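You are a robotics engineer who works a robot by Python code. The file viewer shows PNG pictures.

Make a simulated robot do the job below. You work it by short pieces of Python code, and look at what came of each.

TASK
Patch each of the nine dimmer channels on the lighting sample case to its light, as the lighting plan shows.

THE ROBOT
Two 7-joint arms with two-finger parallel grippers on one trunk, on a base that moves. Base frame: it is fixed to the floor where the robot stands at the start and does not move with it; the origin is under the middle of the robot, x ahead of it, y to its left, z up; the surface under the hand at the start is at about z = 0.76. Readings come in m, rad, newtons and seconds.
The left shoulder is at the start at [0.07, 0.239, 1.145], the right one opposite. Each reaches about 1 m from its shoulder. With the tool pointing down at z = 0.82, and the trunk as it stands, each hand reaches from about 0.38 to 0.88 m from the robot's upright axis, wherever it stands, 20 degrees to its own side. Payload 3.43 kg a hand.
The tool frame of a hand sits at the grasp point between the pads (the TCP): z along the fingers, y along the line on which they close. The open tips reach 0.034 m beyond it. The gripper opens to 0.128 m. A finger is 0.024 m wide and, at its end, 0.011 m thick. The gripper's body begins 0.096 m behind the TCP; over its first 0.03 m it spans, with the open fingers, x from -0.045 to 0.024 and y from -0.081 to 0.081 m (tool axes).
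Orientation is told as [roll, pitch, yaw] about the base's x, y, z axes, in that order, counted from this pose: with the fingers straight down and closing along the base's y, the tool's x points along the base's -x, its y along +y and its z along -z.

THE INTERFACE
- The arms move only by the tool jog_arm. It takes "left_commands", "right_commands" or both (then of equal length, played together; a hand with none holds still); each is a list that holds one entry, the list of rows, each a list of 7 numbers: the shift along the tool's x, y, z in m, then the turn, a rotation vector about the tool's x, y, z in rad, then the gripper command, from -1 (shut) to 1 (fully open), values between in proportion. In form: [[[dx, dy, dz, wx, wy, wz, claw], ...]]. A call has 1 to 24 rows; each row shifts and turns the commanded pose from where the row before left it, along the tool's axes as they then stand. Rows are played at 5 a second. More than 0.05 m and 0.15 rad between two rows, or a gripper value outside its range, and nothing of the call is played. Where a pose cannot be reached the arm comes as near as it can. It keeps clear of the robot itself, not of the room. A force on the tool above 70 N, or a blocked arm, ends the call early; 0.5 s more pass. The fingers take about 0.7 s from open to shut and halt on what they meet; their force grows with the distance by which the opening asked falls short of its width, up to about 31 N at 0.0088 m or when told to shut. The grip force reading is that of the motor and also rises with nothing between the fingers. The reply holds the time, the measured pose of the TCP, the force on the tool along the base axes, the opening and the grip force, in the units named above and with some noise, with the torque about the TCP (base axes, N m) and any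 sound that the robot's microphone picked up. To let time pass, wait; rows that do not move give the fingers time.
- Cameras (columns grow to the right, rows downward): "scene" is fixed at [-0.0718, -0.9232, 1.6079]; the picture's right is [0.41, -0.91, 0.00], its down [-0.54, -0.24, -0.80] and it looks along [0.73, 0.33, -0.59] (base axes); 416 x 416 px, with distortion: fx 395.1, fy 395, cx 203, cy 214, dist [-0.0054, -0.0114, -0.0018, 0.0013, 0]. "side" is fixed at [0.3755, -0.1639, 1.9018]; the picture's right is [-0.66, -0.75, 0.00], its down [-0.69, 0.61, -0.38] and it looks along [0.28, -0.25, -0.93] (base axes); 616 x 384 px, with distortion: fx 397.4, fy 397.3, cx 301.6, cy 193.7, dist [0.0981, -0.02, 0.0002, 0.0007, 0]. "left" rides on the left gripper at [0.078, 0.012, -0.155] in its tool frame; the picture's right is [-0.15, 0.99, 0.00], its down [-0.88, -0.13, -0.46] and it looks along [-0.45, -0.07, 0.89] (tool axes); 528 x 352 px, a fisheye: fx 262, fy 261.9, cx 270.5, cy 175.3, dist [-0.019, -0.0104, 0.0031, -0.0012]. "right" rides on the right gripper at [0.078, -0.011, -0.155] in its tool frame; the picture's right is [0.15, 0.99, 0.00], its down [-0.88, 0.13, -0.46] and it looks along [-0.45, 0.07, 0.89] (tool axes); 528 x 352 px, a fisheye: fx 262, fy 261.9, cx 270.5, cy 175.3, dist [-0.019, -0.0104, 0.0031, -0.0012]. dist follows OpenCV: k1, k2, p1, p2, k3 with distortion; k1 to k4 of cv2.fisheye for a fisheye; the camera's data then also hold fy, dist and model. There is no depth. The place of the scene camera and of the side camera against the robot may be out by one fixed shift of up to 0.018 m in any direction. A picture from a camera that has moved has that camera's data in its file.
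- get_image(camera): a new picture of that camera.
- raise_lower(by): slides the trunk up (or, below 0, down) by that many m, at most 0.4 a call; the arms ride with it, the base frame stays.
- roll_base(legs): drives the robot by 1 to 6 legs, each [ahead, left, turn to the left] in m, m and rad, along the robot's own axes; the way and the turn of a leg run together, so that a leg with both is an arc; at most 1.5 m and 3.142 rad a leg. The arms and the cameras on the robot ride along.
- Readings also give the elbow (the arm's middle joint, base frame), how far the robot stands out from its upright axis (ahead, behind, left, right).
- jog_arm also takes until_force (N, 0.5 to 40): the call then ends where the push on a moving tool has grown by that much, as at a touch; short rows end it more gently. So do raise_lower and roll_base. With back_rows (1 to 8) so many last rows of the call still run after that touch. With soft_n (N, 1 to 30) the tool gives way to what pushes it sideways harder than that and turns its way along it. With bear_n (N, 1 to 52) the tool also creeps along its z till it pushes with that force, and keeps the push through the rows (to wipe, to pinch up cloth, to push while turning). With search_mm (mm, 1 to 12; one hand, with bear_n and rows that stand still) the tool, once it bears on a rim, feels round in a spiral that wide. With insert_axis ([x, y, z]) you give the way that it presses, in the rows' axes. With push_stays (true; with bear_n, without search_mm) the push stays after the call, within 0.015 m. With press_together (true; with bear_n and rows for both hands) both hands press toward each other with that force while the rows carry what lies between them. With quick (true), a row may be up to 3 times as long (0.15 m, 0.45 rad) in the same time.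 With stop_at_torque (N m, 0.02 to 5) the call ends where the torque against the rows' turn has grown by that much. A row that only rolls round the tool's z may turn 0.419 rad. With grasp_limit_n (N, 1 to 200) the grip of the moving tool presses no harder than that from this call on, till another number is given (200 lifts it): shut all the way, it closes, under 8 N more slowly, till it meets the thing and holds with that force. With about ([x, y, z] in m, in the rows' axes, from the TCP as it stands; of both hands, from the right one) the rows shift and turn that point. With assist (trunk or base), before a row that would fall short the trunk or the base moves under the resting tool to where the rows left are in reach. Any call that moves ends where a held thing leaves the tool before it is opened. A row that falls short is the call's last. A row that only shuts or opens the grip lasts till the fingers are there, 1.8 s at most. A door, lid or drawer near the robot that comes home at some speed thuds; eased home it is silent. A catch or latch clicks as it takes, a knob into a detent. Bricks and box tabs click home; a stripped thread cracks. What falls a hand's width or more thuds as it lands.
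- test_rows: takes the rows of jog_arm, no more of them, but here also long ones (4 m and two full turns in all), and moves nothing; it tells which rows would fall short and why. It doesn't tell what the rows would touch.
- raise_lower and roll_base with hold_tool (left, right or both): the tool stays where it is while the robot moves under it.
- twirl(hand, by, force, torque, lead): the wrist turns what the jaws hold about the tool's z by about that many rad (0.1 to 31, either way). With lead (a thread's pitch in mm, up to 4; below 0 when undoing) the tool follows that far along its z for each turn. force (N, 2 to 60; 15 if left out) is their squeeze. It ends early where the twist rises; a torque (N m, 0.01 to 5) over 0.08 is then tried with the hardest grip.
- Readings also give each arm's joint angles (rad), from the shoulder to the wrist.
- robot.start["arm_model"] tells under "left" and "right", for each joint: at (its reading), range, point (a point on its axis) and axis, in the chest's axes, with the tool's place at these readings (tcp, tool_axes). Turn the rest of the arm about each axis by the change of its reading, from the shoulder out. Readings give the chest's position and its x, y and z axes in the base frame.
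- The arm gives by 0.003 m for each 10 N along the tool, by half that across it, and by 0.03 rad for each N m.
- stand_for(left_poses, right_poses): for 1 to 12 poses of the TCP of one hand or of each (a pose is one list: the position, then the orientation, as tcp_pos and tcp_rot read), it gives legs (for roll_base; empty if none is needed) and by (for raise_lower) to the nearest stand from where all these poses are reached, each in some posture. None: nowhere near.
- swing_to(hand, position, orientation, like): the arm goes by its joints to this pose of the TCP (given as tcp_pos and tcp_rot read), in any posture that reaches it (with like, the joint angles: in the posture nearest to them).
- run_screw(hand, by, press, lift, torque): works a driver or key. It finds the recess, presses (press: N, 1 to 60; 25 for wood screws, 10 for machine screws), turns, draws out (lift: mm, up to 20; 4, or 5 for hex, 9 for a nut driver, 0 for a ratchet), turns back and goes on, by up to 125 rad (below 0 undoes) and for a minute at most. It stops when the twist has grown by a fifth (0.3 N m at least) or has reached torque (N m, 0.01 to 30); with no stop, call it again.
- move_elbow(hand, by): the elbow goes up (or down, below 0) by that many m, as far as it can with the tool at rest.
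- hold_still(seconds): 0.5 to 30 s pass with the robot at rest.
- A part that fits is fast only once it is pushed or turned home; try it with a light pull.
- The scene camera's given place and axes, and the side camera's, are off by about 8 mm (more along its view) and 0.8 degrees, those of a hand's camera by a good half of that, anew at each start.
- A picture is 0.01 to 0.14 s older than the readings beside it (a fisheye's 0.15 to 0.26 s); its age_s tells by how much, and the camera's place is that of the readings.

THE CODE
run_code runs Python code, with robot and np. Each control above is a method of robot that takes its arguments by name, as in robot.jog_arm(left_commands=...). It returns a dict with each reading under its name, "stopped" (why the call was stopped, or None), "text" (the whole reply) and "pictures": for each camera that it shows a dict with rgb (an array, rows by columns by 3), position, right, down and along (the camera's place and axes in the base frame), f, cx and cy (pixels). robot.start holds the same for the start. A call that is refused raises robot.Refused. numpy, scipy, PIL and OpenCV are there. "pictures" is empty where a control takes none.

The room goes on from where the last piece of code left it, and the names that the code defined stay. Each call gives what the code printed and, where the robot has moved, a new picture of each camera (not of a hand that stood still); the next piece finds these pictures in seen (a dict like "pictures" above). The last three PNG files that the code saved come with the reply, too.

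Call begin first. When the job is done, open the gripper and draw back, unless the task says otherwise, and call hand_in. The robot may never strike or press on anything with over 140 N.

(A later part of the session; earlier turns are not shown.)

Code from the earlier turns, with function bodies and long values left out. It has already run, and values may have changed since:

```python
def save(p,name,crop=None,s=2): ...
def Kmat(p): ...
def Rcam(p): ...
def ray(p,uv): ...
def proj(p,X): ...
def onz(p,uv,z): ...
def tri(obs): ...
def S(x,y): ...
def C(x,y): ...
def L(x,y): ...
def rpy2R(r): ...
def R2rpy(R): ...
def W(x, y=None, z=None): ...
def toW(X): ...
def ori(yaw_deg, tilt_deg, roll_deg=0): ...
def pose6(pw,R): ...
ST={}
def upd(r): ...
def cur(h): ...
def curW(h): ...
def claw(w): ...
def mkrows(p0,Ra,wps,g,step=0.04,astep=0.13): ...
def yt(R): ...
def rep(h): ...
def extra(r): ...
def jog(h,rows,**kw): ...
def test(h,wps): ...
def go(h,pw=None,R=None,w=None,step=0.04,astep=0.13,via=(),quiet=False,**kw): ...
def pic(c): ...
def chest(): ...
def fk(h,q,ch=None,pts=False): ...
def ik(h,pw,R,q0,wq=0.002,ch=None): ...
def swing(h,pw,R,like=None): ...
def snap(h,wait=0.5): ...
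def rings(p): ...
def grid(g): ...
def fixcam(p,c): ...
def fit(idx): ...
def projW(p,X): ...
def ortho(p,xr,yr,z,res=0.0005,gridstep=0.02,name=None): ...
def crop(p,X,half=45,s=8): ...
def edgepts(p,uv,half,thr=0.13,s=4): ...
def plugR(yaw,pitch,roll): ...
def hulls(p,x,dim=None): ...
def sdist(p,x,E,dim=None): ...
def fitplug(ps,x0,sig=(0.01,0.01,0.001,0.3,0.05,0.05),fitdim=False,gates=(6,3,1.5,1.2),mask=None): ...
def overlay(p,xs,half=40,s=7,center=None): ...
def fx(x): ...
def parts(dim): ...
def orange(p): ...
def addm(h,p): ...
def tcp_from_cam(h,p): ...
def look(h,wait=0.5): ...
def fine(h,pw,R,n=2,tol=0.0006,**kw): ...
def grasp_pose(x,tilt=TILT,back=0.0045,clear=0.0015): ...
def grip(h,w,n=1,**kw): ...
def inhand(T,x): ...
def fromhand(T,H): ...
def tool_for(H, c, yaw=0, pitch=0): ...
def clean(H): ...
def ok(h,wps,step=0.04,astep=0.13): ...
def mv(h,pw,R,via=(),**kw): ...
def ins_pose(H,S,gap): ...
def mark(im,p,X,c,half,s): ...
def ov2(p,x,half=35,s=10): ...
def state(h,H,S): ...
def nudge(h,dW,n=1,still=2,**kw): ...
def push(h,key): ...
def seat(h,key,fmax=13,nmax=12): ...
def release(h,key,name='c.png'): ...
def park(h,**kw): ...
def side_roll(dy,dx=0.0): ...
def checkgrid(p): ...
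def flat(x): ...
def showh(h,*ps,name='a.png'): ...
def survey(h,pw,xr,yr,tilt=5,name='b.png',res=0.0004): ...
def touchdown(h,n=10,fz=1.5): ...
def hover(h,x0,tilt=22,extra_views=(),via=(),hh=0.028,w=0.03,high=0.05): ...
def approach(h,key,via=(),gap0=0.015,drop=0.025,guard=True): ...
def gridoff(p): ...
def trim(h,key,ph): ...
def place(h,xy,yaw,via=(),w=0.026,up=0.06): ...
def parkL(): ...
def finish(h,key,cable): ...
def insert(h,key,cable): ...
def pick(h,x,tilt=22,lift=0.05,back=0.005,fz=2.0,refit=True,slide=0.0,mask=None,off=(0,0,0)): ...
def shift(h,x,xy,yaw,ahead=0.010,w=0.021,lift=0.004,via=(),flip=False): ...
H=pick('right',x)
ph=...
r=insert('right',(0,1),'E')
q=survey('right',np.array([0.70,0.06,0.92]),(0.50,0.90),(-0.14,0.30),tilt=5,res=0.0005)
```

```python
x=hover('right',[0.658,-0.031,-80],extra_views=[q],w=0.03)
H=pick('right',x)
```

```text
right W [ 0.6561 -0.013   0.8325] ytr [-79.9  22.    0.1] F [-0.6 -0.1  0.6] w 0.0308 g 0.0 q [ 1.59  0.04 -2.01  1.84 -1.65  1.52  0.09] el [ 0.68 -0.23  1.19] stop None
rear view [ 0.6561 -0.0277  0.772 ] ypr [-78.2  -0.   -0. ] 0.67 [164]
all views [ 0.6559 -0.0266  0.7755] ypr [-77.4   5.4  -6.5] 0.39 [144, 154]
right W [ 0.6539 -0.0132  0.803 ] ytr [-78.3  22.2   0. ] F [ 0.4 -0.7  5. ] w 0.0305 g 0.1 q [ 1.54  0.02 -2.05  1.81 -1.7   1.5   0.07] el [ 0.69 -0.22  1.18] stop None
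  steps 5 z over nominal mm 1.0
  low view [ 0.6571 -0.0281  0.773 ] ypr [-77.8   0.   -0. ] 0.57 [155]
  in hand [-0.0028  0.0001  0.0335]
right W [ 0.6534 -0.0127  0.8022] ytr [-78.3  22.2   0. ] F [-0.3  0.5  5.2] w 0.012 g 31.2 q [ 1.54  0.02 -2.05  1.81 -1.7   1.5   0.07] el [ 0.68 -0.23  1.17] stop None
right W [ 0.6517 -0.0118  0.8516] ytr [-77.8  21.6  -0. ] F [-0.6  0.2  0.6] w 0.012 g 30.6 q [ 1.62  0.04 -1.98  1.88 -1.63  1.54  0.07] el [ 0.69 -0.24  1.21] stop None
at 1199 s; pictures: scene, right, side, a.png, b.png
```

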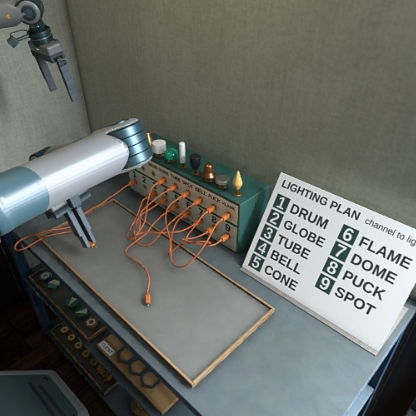

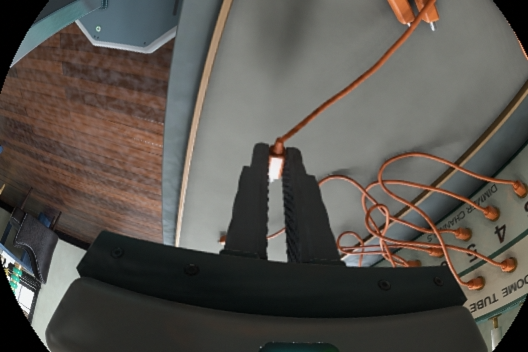

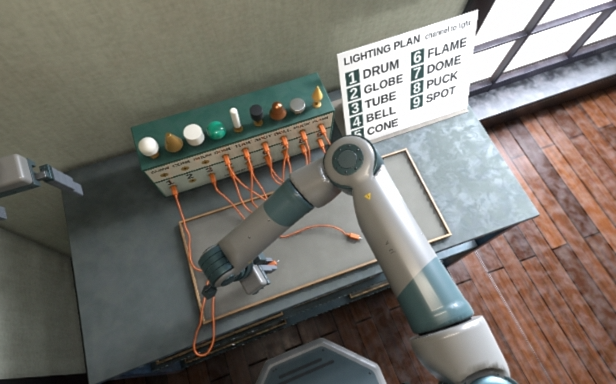

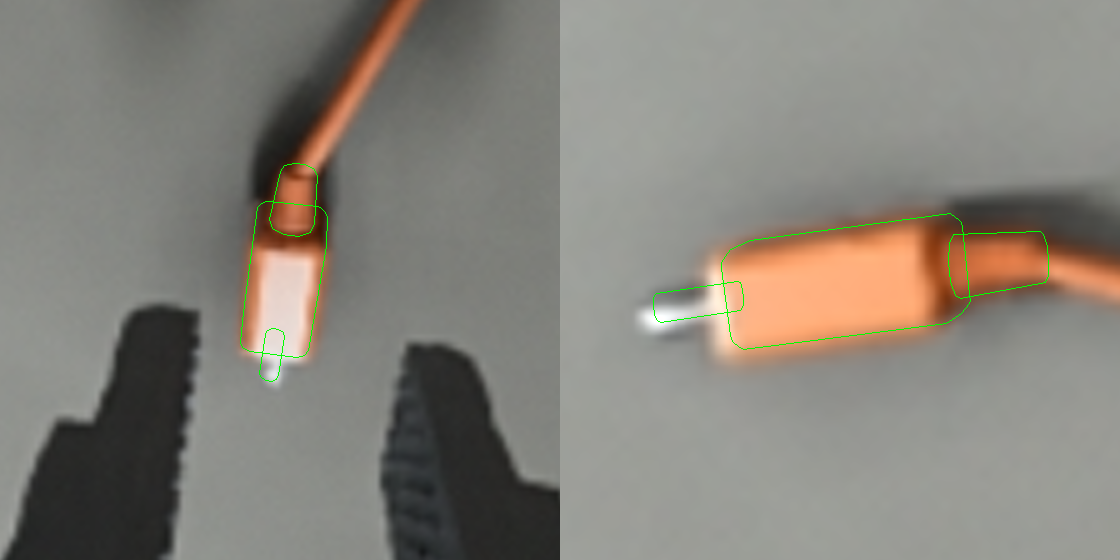

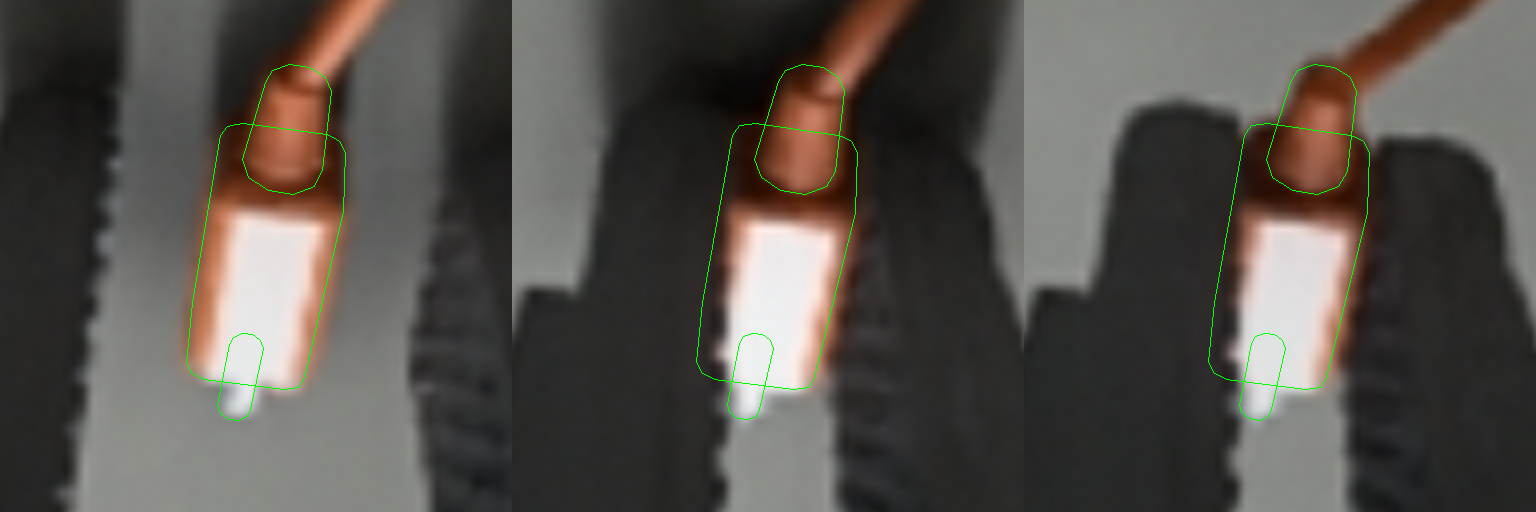

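```python
pw,R=tool_for(H,[0.83,0.02,0.945],-42)
mv('right',pw,R,via=[tool_for(H,[0.67,-0.02,0.90],-85),tool_for(H,[0.75,0.0,0.94],-72)],step=0.02,astep=0.1,until_force=4.5,quiet=True)
ph=look('right'); rep('right'); save(ph,'a.png')
```

```text
right W [0.8209 0.0263 0.9751] ytr [-42.5  22.2   0.1] F [ 1.3 -0.5 -0.4] w 0.012 g 31.2 q [ 1.78  0.04 -1.87  1.54 -1.66  1.53 -0.9 ] el [ 0.67 -0.23  1.28] stop None
at 1209 s; pictures: scene, right, side, a.png
```

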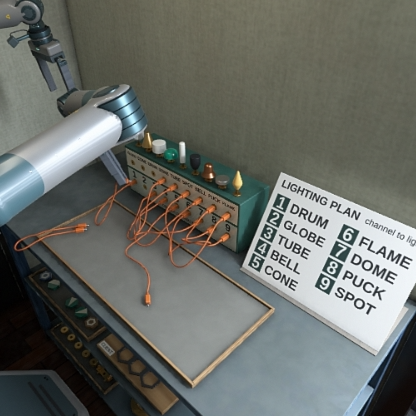

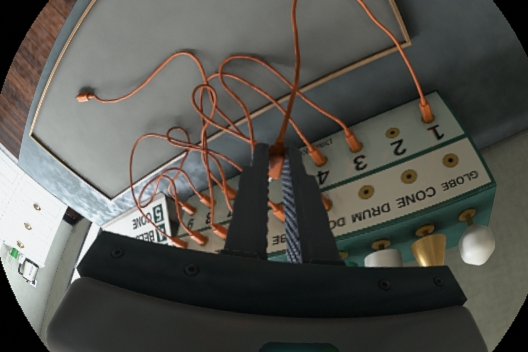

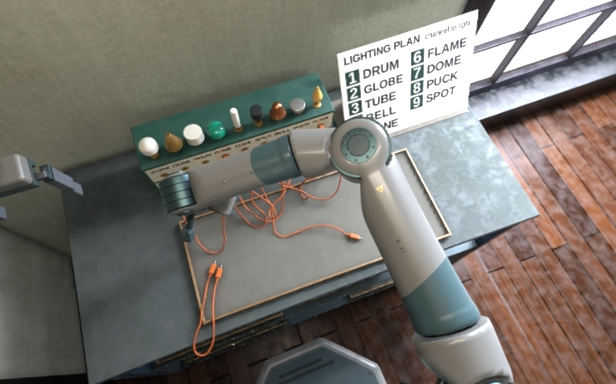

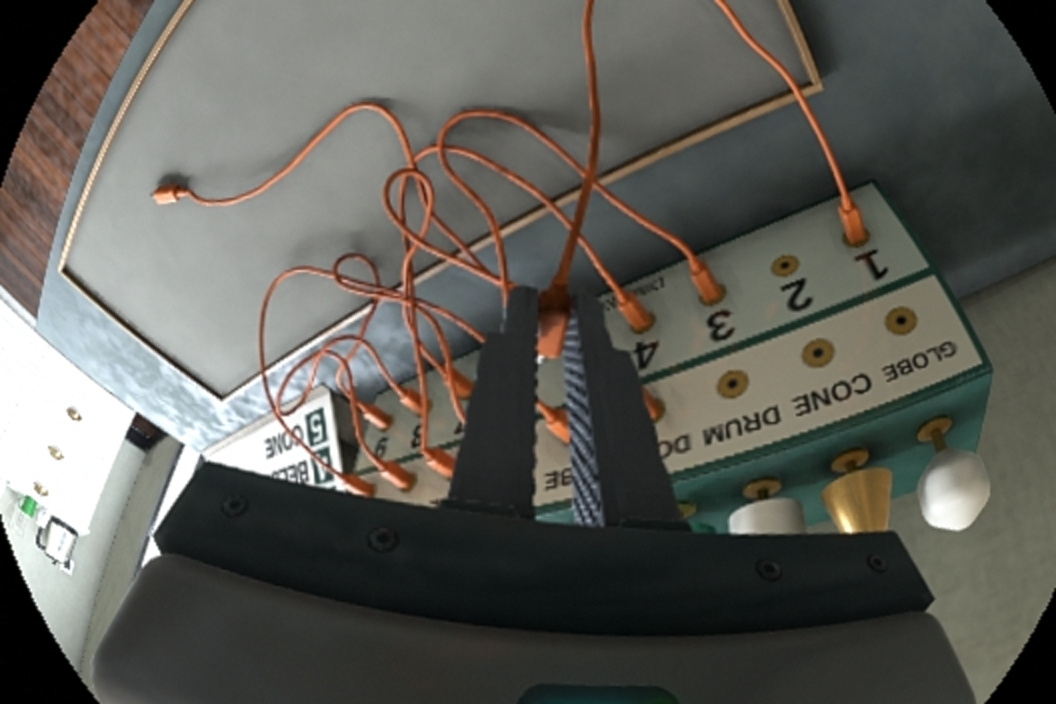

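```python
ph=approach('right',(1,3),via=[tool_for(H,[0.885,0.045,0.94],-12),tool_for(H,[0.912,0.054,0.93],0)]); showh('right',ph)
```

```text
right W [0.9317 0.0518 0.9241] ytr [-0.2 22.1  0.1] F [-0.7 -0.1 -0.4] w 0.012 g 30.8 q [ 1.64  0.06 -1.88  1.26 -1.79  1.18 -1.83] el [ 0.68 -0.24  1.23] stop None
grid check n 3 dy,dz mm [-1.1  0.2]
   tip-socket mm [-4.9 -1.9 -0.6]
at 1218 s; pictures: scene, right, side, a.png
```

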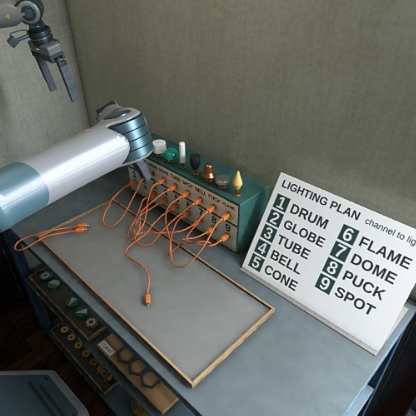

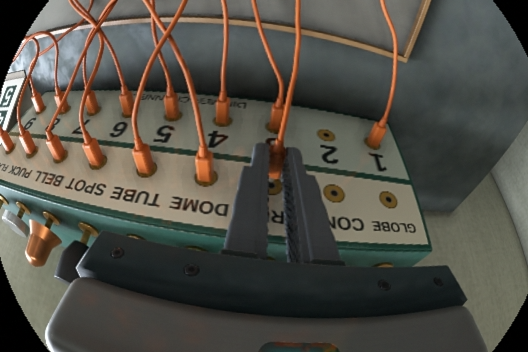

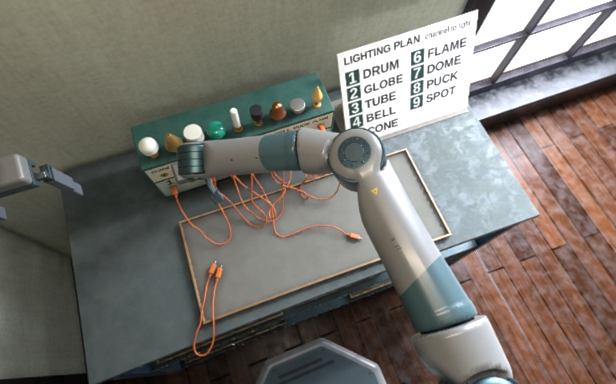

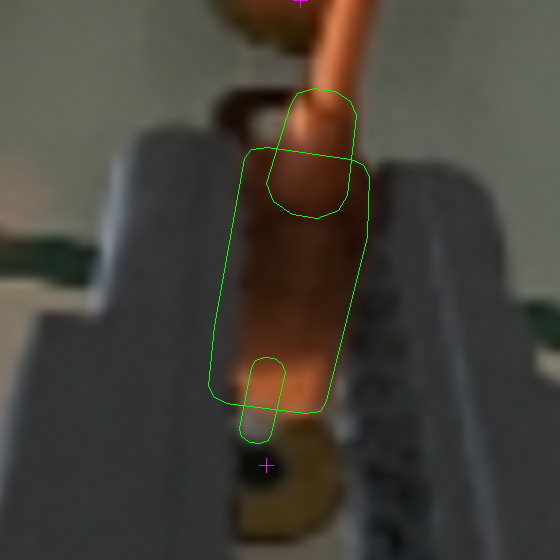

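```python
nudge('right',[0,0.0007,0],still=2)
r=insert('right',(1,3),'E'); print(r)
```

```text
tip-socket mm [ 1.5  0.1 -1. ] F [-2.6  0.4  2.5] Tq [ 0.07 -0.04  0.08] w 0.012
   tip-socket mm [ 2.9 -0.8  0.7] F [-3.2  2.2  0. ] Tq [0.05 0.05 0.04] w 0.012
   tip-socket mm [ 2.1 -1.9  0.2] F [-5.1  0.2  1.2] Tq [0.07 0.1  0.04] w 0.012
   tip-socket mm [ 4.7 -0.9 -0.6] F [-5.6  0.4  2.4] Tq [-0.01  0.1   0.02] w 0.012
   tip-socket mm [ 4.8 -1.5  0.7] F [-8.1  0.9  1.8] Tq [-0.    0.18  0.  ] w 0.012
   tip-socket mm [ 5.  -0.9  0.1] F [-8.2 -0.7  1. ] Tq [-0.04  0.21 -0.01] w 0.012
   tip-socket mm [ 5.1 -0.9  0.8] F [-10.4  -1.4   1.4] Tq [-0.02  0.28 -0.03] w 0.012
  >> heard: snap
   tip-socket mm [ 9.7  0.4 -0.2] F [-7.8 -0.3  1.4] Tq [-0.01  0.23  0.04] w 0.012
   tip-socket mm [10.3 -1.4 -0.3] F [-8.6  0.6 -0.3] Tq [-0.    0.27  0.04] w 0.012
   tip-socket mm [10.3 -1.4 -0.2] F [-12.9  -2.    1.8] Tq [0.   0.27 0.04] w 0.012
   tip-socket mm [ 9.7 -0.9 -0. ] F [-17.   -0.9   0.6] Tq [-0.02  0.39  0.  ] w 0.012
  seated plug [ 0.7 -0.9  0. ] [ -1.4   9.  -20.9] 0.44
True
at 1238 s; pictures: scene, right, side, c.png
```

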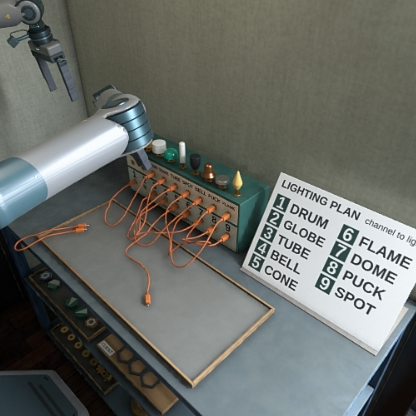

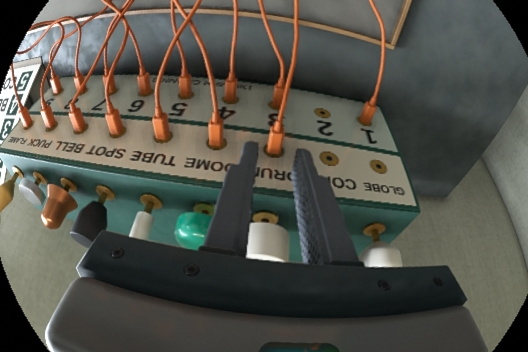

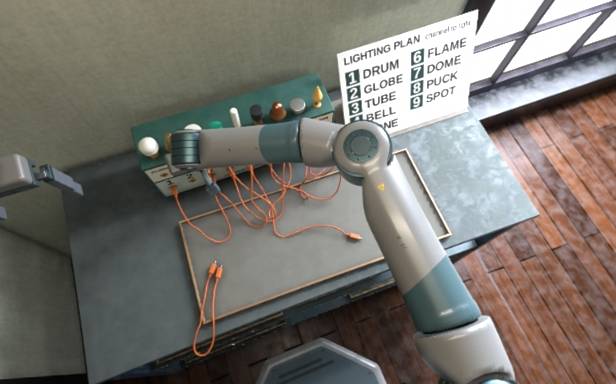

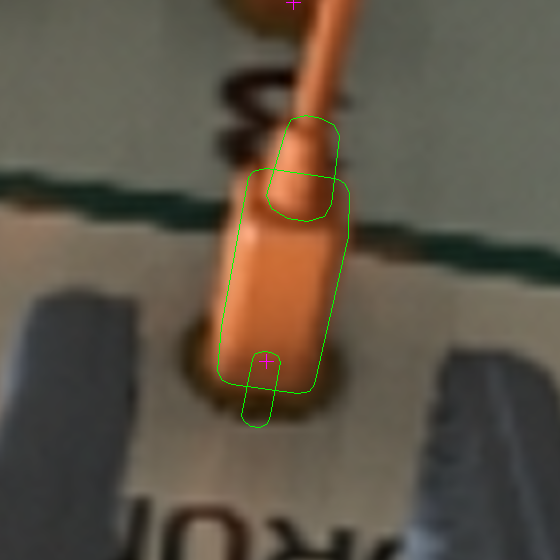

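```python
go('right',curW('right')+[-0.06,0,0.04],step=0.02,quiet=True)
q=survey('right',np.array([0.66,0.13,0.90]),(0.46,0.84),(-0.06,0.30),tilt=5,res=0.0004)
save(q,'a.png')
```

```text
right W [0.6572 0.1315 0.8988] ytr [-0.1  5.1  0.2] F [ 0.2 -1.   0.3] w 0.1276 g 0.1 q [ 1.62 -0.05 -1.83  1.76 -1.66  1.32 -1.3 ] el [ 0.68 -0.19  1.23] stop None
at 1243 s; pictures: scene, right, side, b.png, a.png
```

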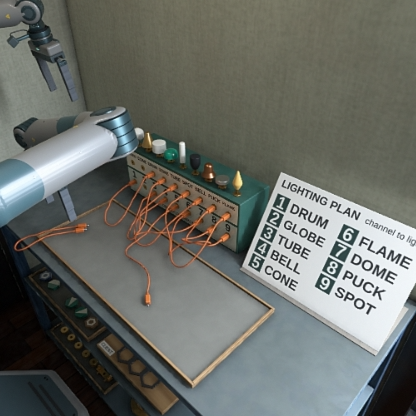

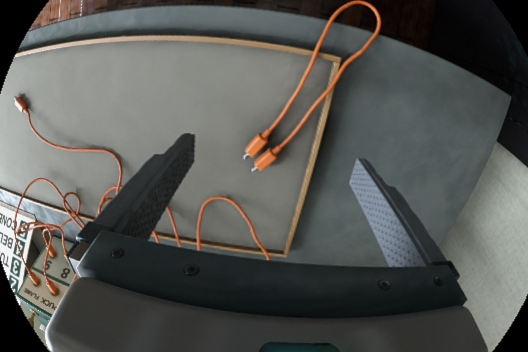

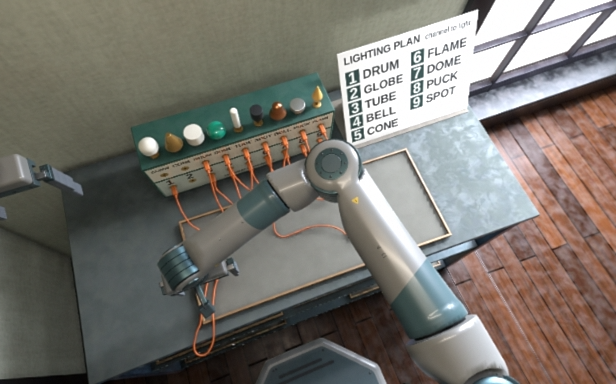

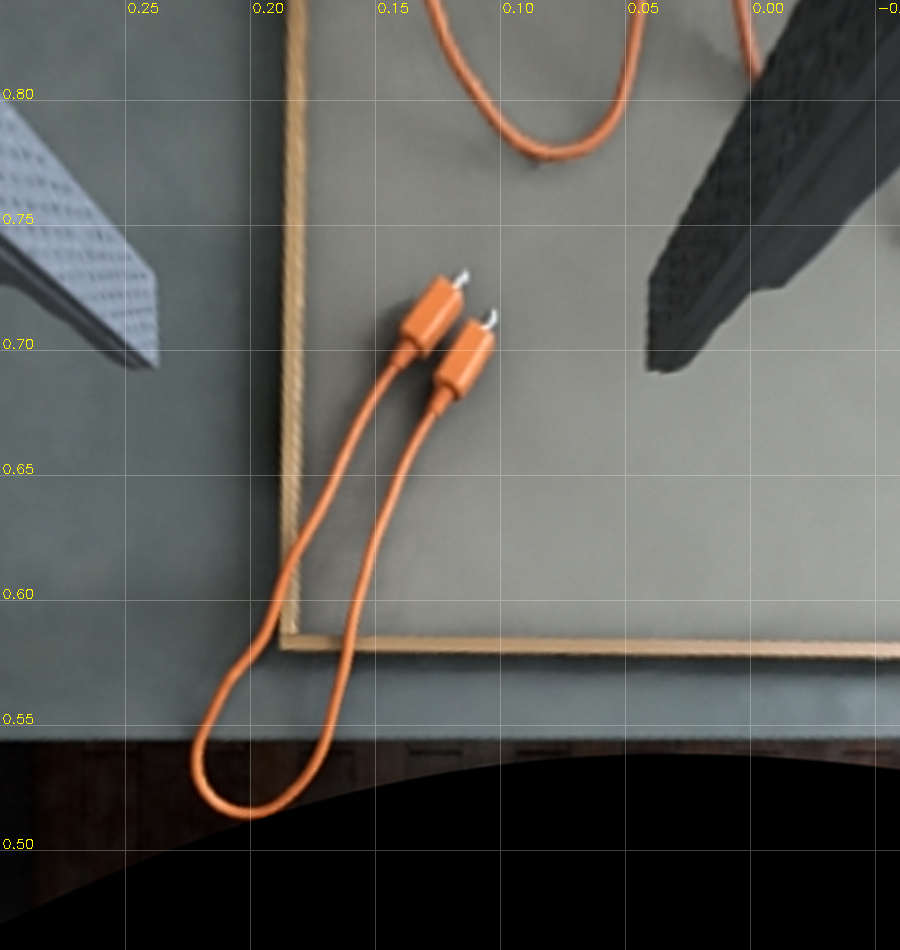

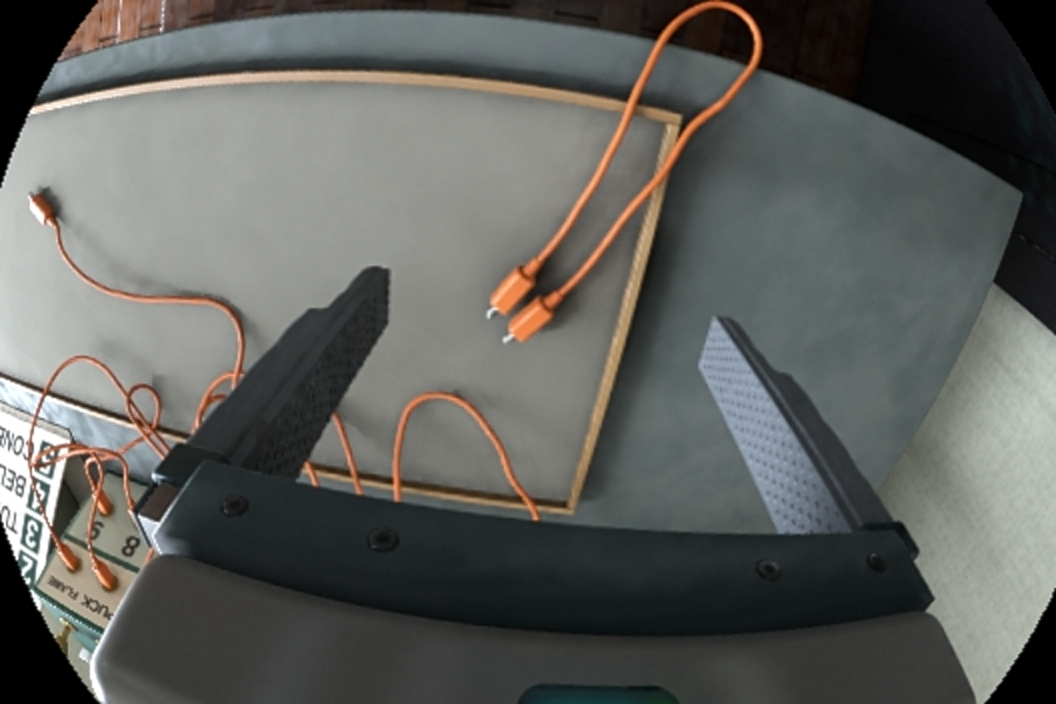

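```python
h='right'; R=ori(-24,0); c=np.array([0.642,0.1435,0.805])
mv(h,c+[0,0,0.022],R,via=[(c+[0,0,0.08],R)],w=0.015,quiet=True); p=look(h); rep(h)
ortho(p,(0.58,0.74),(0.08,0.21),0.775,0.0002,0.01,'b.png')
```

```text
right W [0.6443 0.1428 0.8255] ytr [-24.1   0.2  -0.2] F [-0.  -0.5  0.4] w 0.0151 g 0.0 q [ 1.49 -0.08 -1.88  1.66 -1.69  1.28 -0.94] el [ 0.68 -0.18  1.16] stop None
at 1245 s; pictures: scene, right, side, b.png
```

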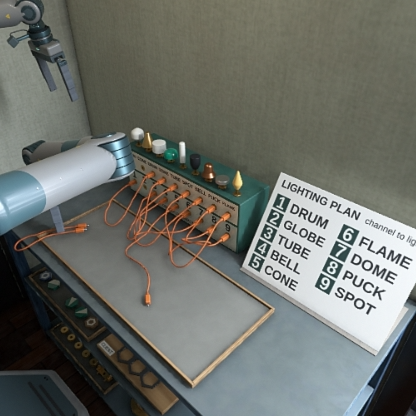

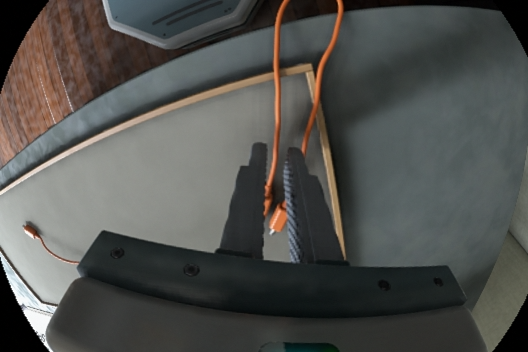

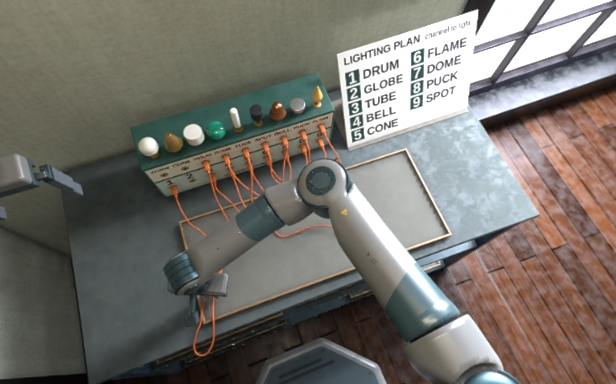

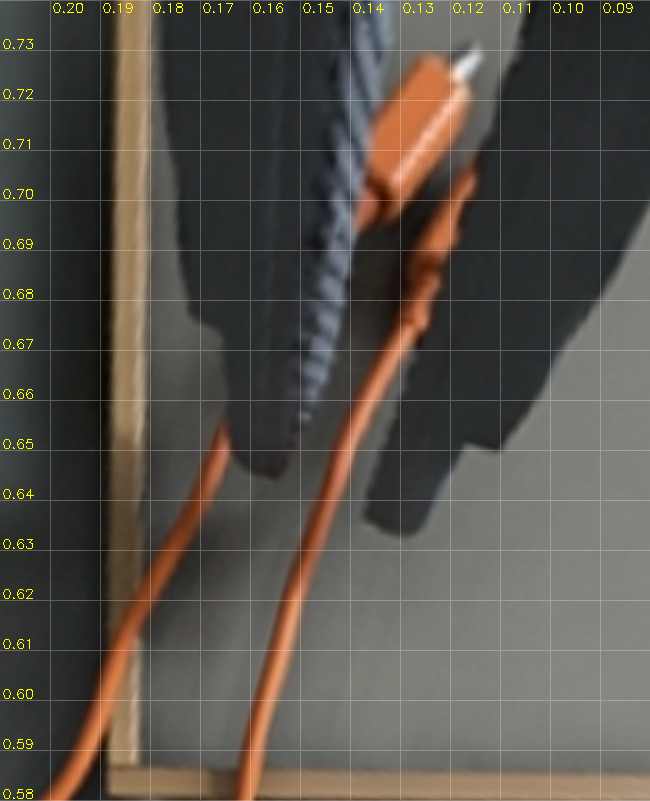

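```python
c=np.array([0.642,0.1425,0.805])
go(h,c,R,step=0.004,until_force=3.5,quiet=True); touchdown(h,6); grip(h,0); rep(h); pg=look(h)
assert ST[h+'_gripper_width']>0.0015
z=curW(h)[2]
mv(h,np.array([0.622,0.072,z+0.004]),ori(-62,0),via=[(curW(h)+[0,0,0.004],R),(np.array([0.636,0.105,z+0.004]),ori(-42,0))],step=0.008,astep=0.08,until_force=4.5,quiet=True)
grip(h,0.018); go(h,curW(h)+[0,0,0.06],step=0.015,quiet=True)
q=survey('right',np.array([0.67,0.08,0.90]),(0.48,0.84),(-0.08,0.28),tilt=5,res=0.0004)
save(q,'a.png')
```

```text
right W [0.6413 0.1436 0.7992] ytr [-24.1  -0.3  -0.1] F [0.1 0.  1.3] w 0.015 g 0.1 q [ 1.45 -0.09 -1.9   1.63 -1.72  1.26 -0.94] el [ 0.67 -0.18  1.15] stop None
right W [0.6415 0.1437 0.7992] ytr [-24.1  -0.4  -0.1] F [ 0.2  0.8 -0.3] w 0.0027 g 31.2 q [ 1.45 -0.09 -1.9   1.63 -1.72  1.26 -0.94] el [ 0.67 -0.18  1.15] stop None
right W [0.6708 0.0807 0.9004] ytr [-0.1  5.1  0.2] F [0.3 0.1 0.3] w 0.1276 g 0.0 q [ 1.61  0.08 -1.81  1.86 -1.7   1.35 -1.33] el [ 0.68 -0.25  1.22] stop None
at 1261 s; pictures: scene, right, side, b.png, a.png
```

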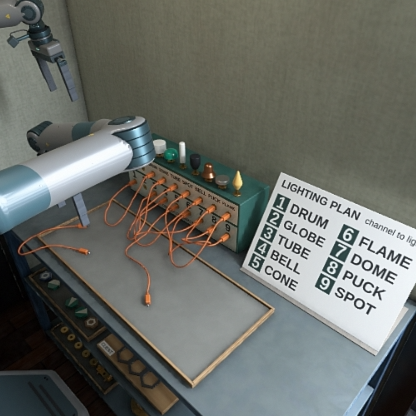

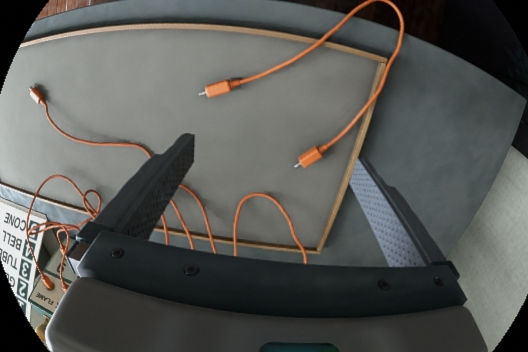

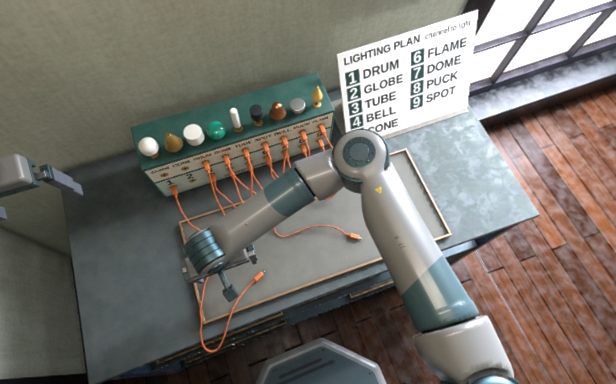

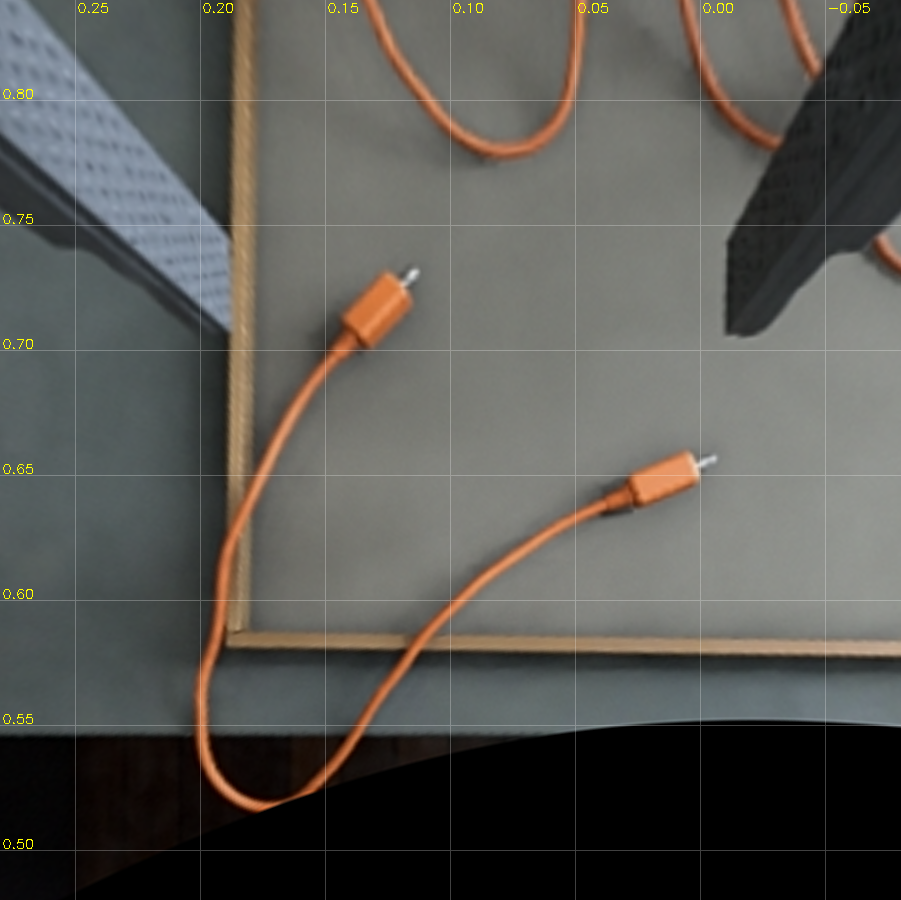

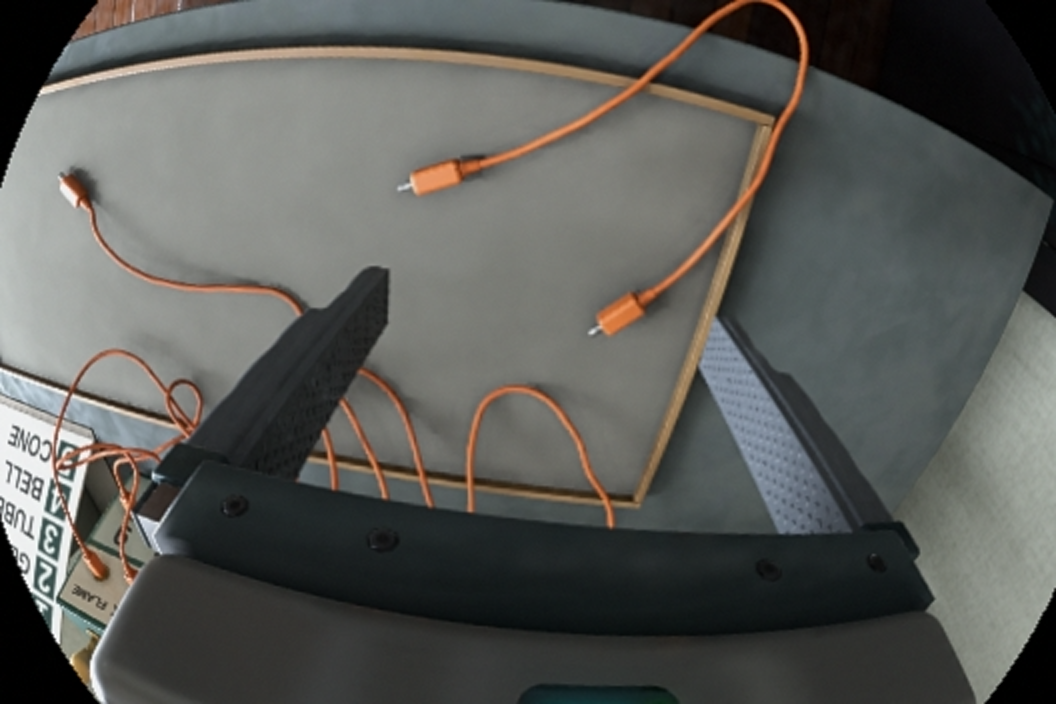

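```python
x=hover('right',[0.715,0.129,-42],extra_views=[q],w=0.032)
```

```text
right W [0.7029 0.1405 0.8287] ytr [-41.8  22.1  -0.2] F [0.1 0.9 0.2] w 0.0318 g 0.1 q [ 1.51 -0.24 -1.96  1.5  -1.83  1.51 -0.6 ] el [ 0.66 -0.12  1.17] stop None
rear view [0.7149 0.1304 0.772 ] ypr [-43.8  -0.   -0. ] 0.42 [164]
all views [0.7159 0.1297 0.7711] ypr [-43.6  -0.1  -6.9] 0.38 [160, 131]
at 1264 s; pictures: scene, right, side, a.png
```

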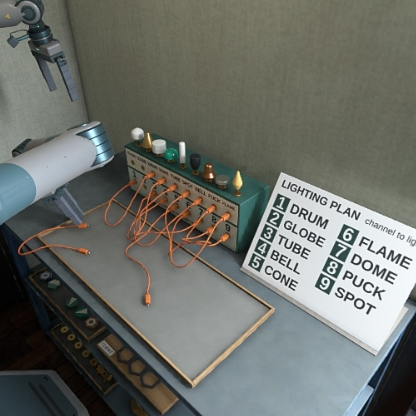

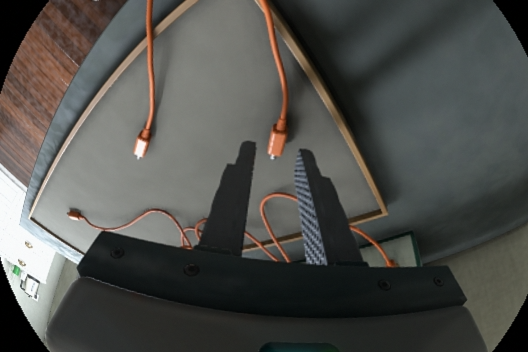

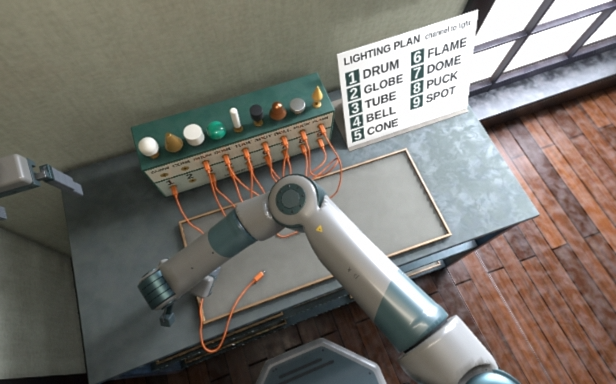

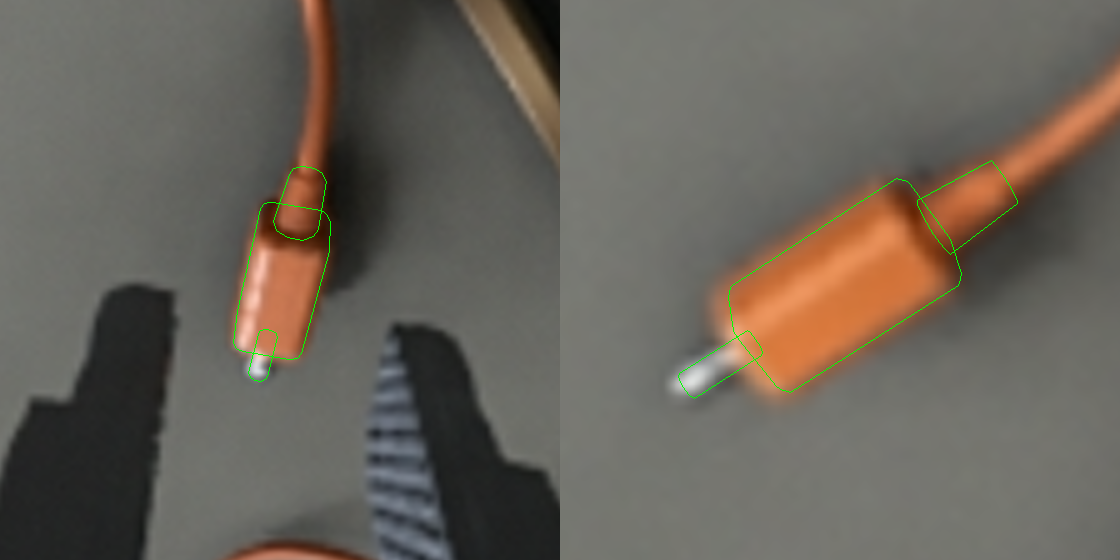

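```python
H=pick('right',x)
```

```text
right W [0.7032 0.1395 0.8028] ytr [-42.8  22.2  -0. ] F [0.2 0.4 3.1] w 0.0316 g 0.0 q [ 1.47 -0.25 -1.99  1.45 -1.86  1.49 -0.59] el [ 0.66 -0.11  1.16] stop None
  steps 7 z over nominal mm 0.8
  low view [0.7144 0.1289 0.7728] ypr [-42.8  -0.   -0. ] 0.48 [178]
  in hand [-0.003  -0.0002  0.0336]
right W [0.7033 0.1395 0.8032] ytr [-42.8  21.7  -0. ] F [-0.5  0.5  2.6] w 0.0121 g 30.8 q [ 1.47 -0.24 -1.98  1.45 -1.86  1.48 -0.59] el [ 0.66 -0.11  1.16] stop None
right W [0.7039 0.1397 0.8515] ytr [-43.4  22.1  -0. ] F [-0.3 -0.6  0.7] w 0.012 g 31.0 q [ 1.54 -0.23 -1.92  1.51 -1.8   1.54 -0.58] el [ 0.66 -0.12  1.19] stop None
at 1275 s; pictures: scene, right, side, b.png
```

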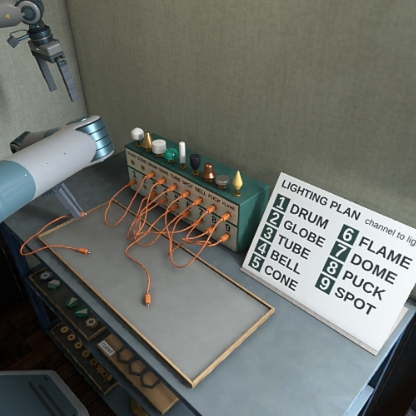

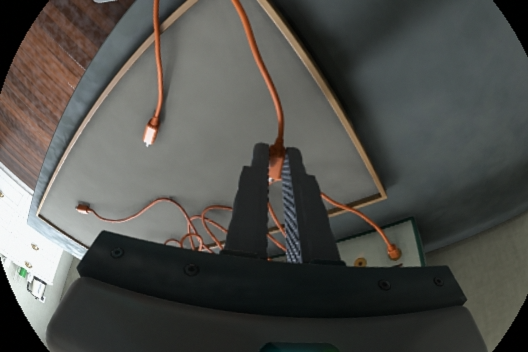

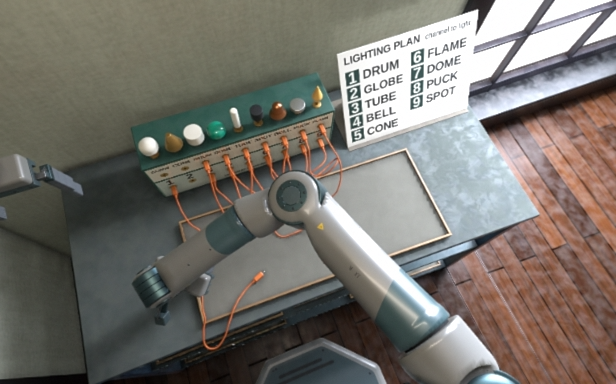

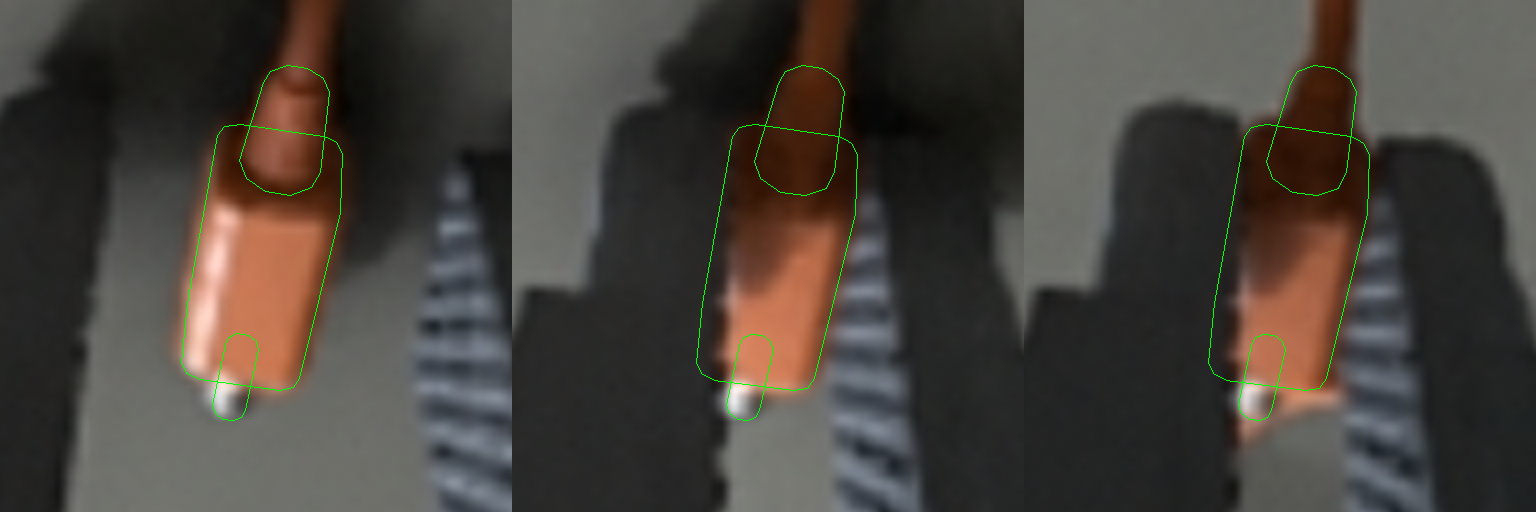

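```python
ph=approach('right',(0,2),via=[tool_for(H,[0.77,0.145,0.845],-25),tool_for(H,[0.84,0.13,0.85],-8),tool_for(H,[0.90,0.114,0.845],0)]); showh('right',ph)
```

```text
right W [0.9322 0.1092 0.8439] ytr [ 0.3 22.  -0. ] F [-0.1  1.   0.7] w 0.012 g 30.8 q [ 1.51 -0.11 -1.93  1.02 -1.83  1.09 -1.85] el [ 0.68 -0.17  1.17] stop None
grid check n 0 dy,dz mm None
   tip-socket mm [-4.2 -1.2 -0.8]
at 1288 s; pictures: scene, right, side, a.png
```

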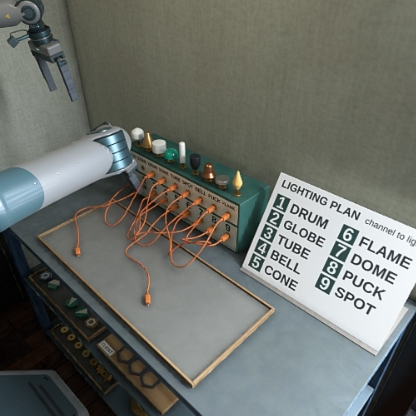

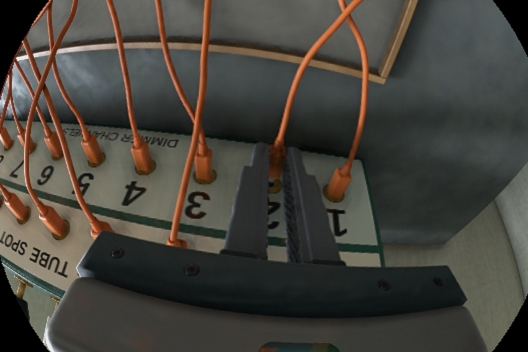

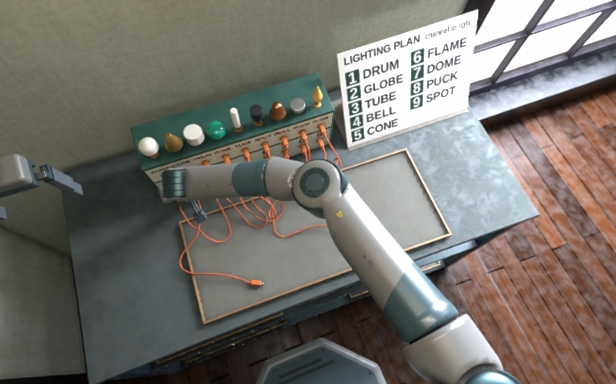

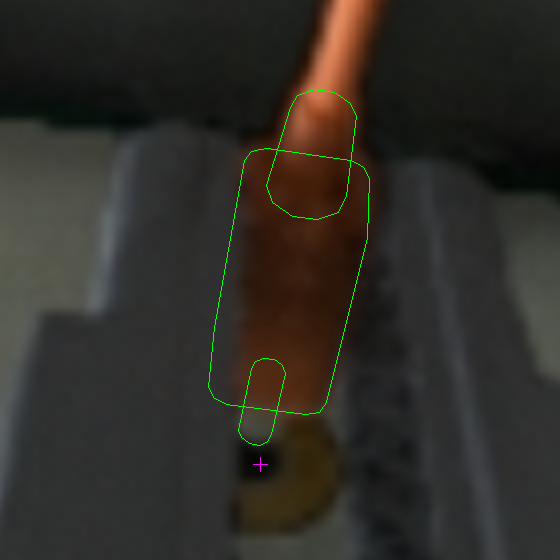

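```python
nudge('right',[0,0.0005,0],still=2)
r=insert('right',(0,2),'F'); print(r)
```

```text
>> stopped in row 4 (right hand): the force on the tool changed by as much as was asked; the commanded pose now lies on the row's line, as far along as the tool got
   tip-socket mm [-1.2  0.2 -0.8] F [ 0.5  0.5 -0.2] Tq [-0.02  0.02 -0.02] w 0.012
   tip-socket mm [-0.8 -1.9 -0.7] F [-1.  -1.9 -0.2] Tq [-0.05  0.   -0.1 ] w 0.012
   tip-socket mm [-0.1 -0.  -0.9] F [-1.1 -0.6  0.6] Tq [-0.02 -0.03 -0.07] w 0.012
   tip-socket mm [ 1.7 -1.1 -0.4] F [-2.  -0.3  1.7] Tq [-0.    0.01 -0.01] w 0.012
   tip-socket mm [ 2.  -1.2 -0.4] F [-2.6 -1.1 -0.1] Tq [-0.03  0.07 -0.01] w 0.012
   tip-socket mm [ 3.8 -1.2 -0.5] F [-4.1 -0.9  1. ] Tq [-0.01  0.06 -0.02] w 0.012
   tip-socket mm [ 2.8 -1.3  1.2] F [-6.  -1.3  1.5] Tq [-0.03  0.13 -0.03] w 0.012
   tip-socket mm [ 5.  -1.4  0.4] F [-8.  -0.4  1.7] Tq [-0.02  0.13 -0.06] w 0.012
   tip-socket mm [ 5.1 -0.5  0.1] F [-9.6 -3.2  0.7] Tq [-0.11  0.26 -0.11] w 0.012
   tip-socket mm [ 8.   0.3 -0.6] F [-8.2 -2.3 -0.6] Tq [-0.1   0.21 -0.07] w 0.012
  >> heard: snap
   tip-socket mm [ 9.  -0.9 -1.6] F [-8.1 -0.1 -1.3] Tq [-0.03  0.23 -0.04] w 0.012
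   tip-socket mm [ 8.5 -0.5 -0.4] F [-8.9 -0.5 -0.4] Tq [-0.01  0.26 -0.03] w 0.012
   tip-socket mm [ 9.4 -1.5  1. ] F [-14.   -1.9   1. ] Tq [-0.05  0.33 -0.05] w 0.012
  seated plug [ 0.8 -1.   0. ] [ 0.5  1.8 -1.9] 0.33
True
at 1311 s; pictures: scene, right, side, c.png
```

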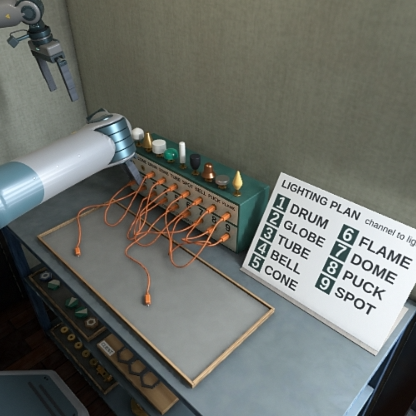

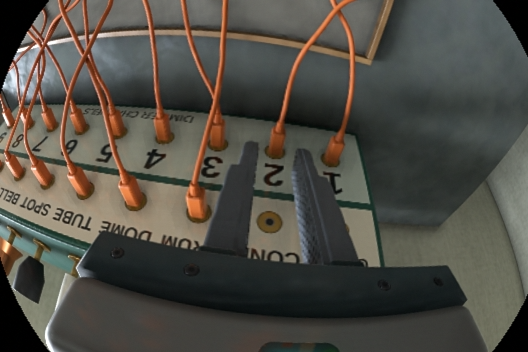

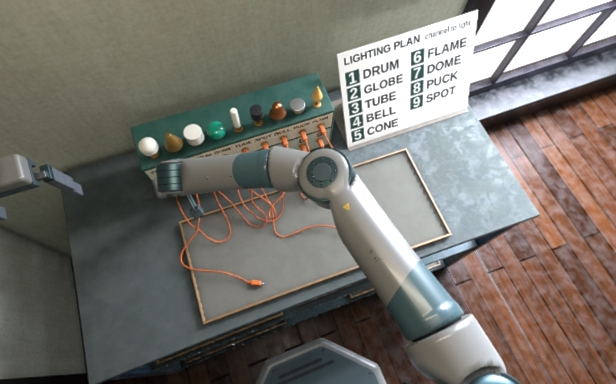

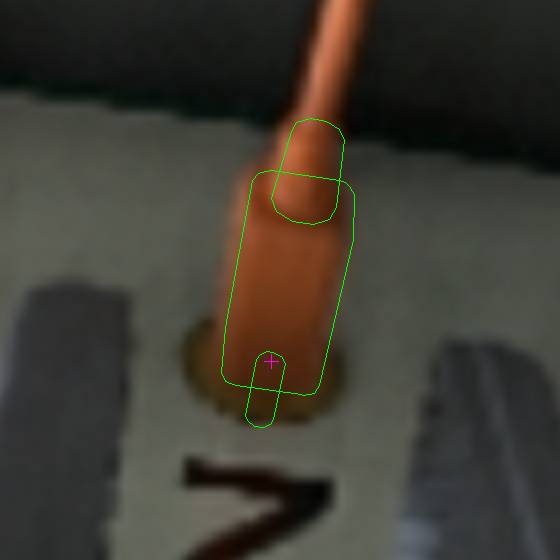

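```python
go('right',curW('right')+[-0.03,0,0.07],step=0.02,quiet=True)
q=survey('right',np.array([0.70,0.04,0.92]),(0.54,0.90),(-0.14,0.28),tilt=5,res=0.0005)
save(q,'a.png')
```

```text
right W [0.7023 0.0399 0.9197] ytr [ 0.2  4.7 -0.1] F [ 1.1  0.4 -0.1] w 0.1278 g 0.0 q [ 1.66  0.17 -1.84  1.85 -1.64  1.31 -1.43] el [ 0.68 -0.29  1.25] stop None
at 1314 s; pictures: scene, right, side, b.png, a.png
```

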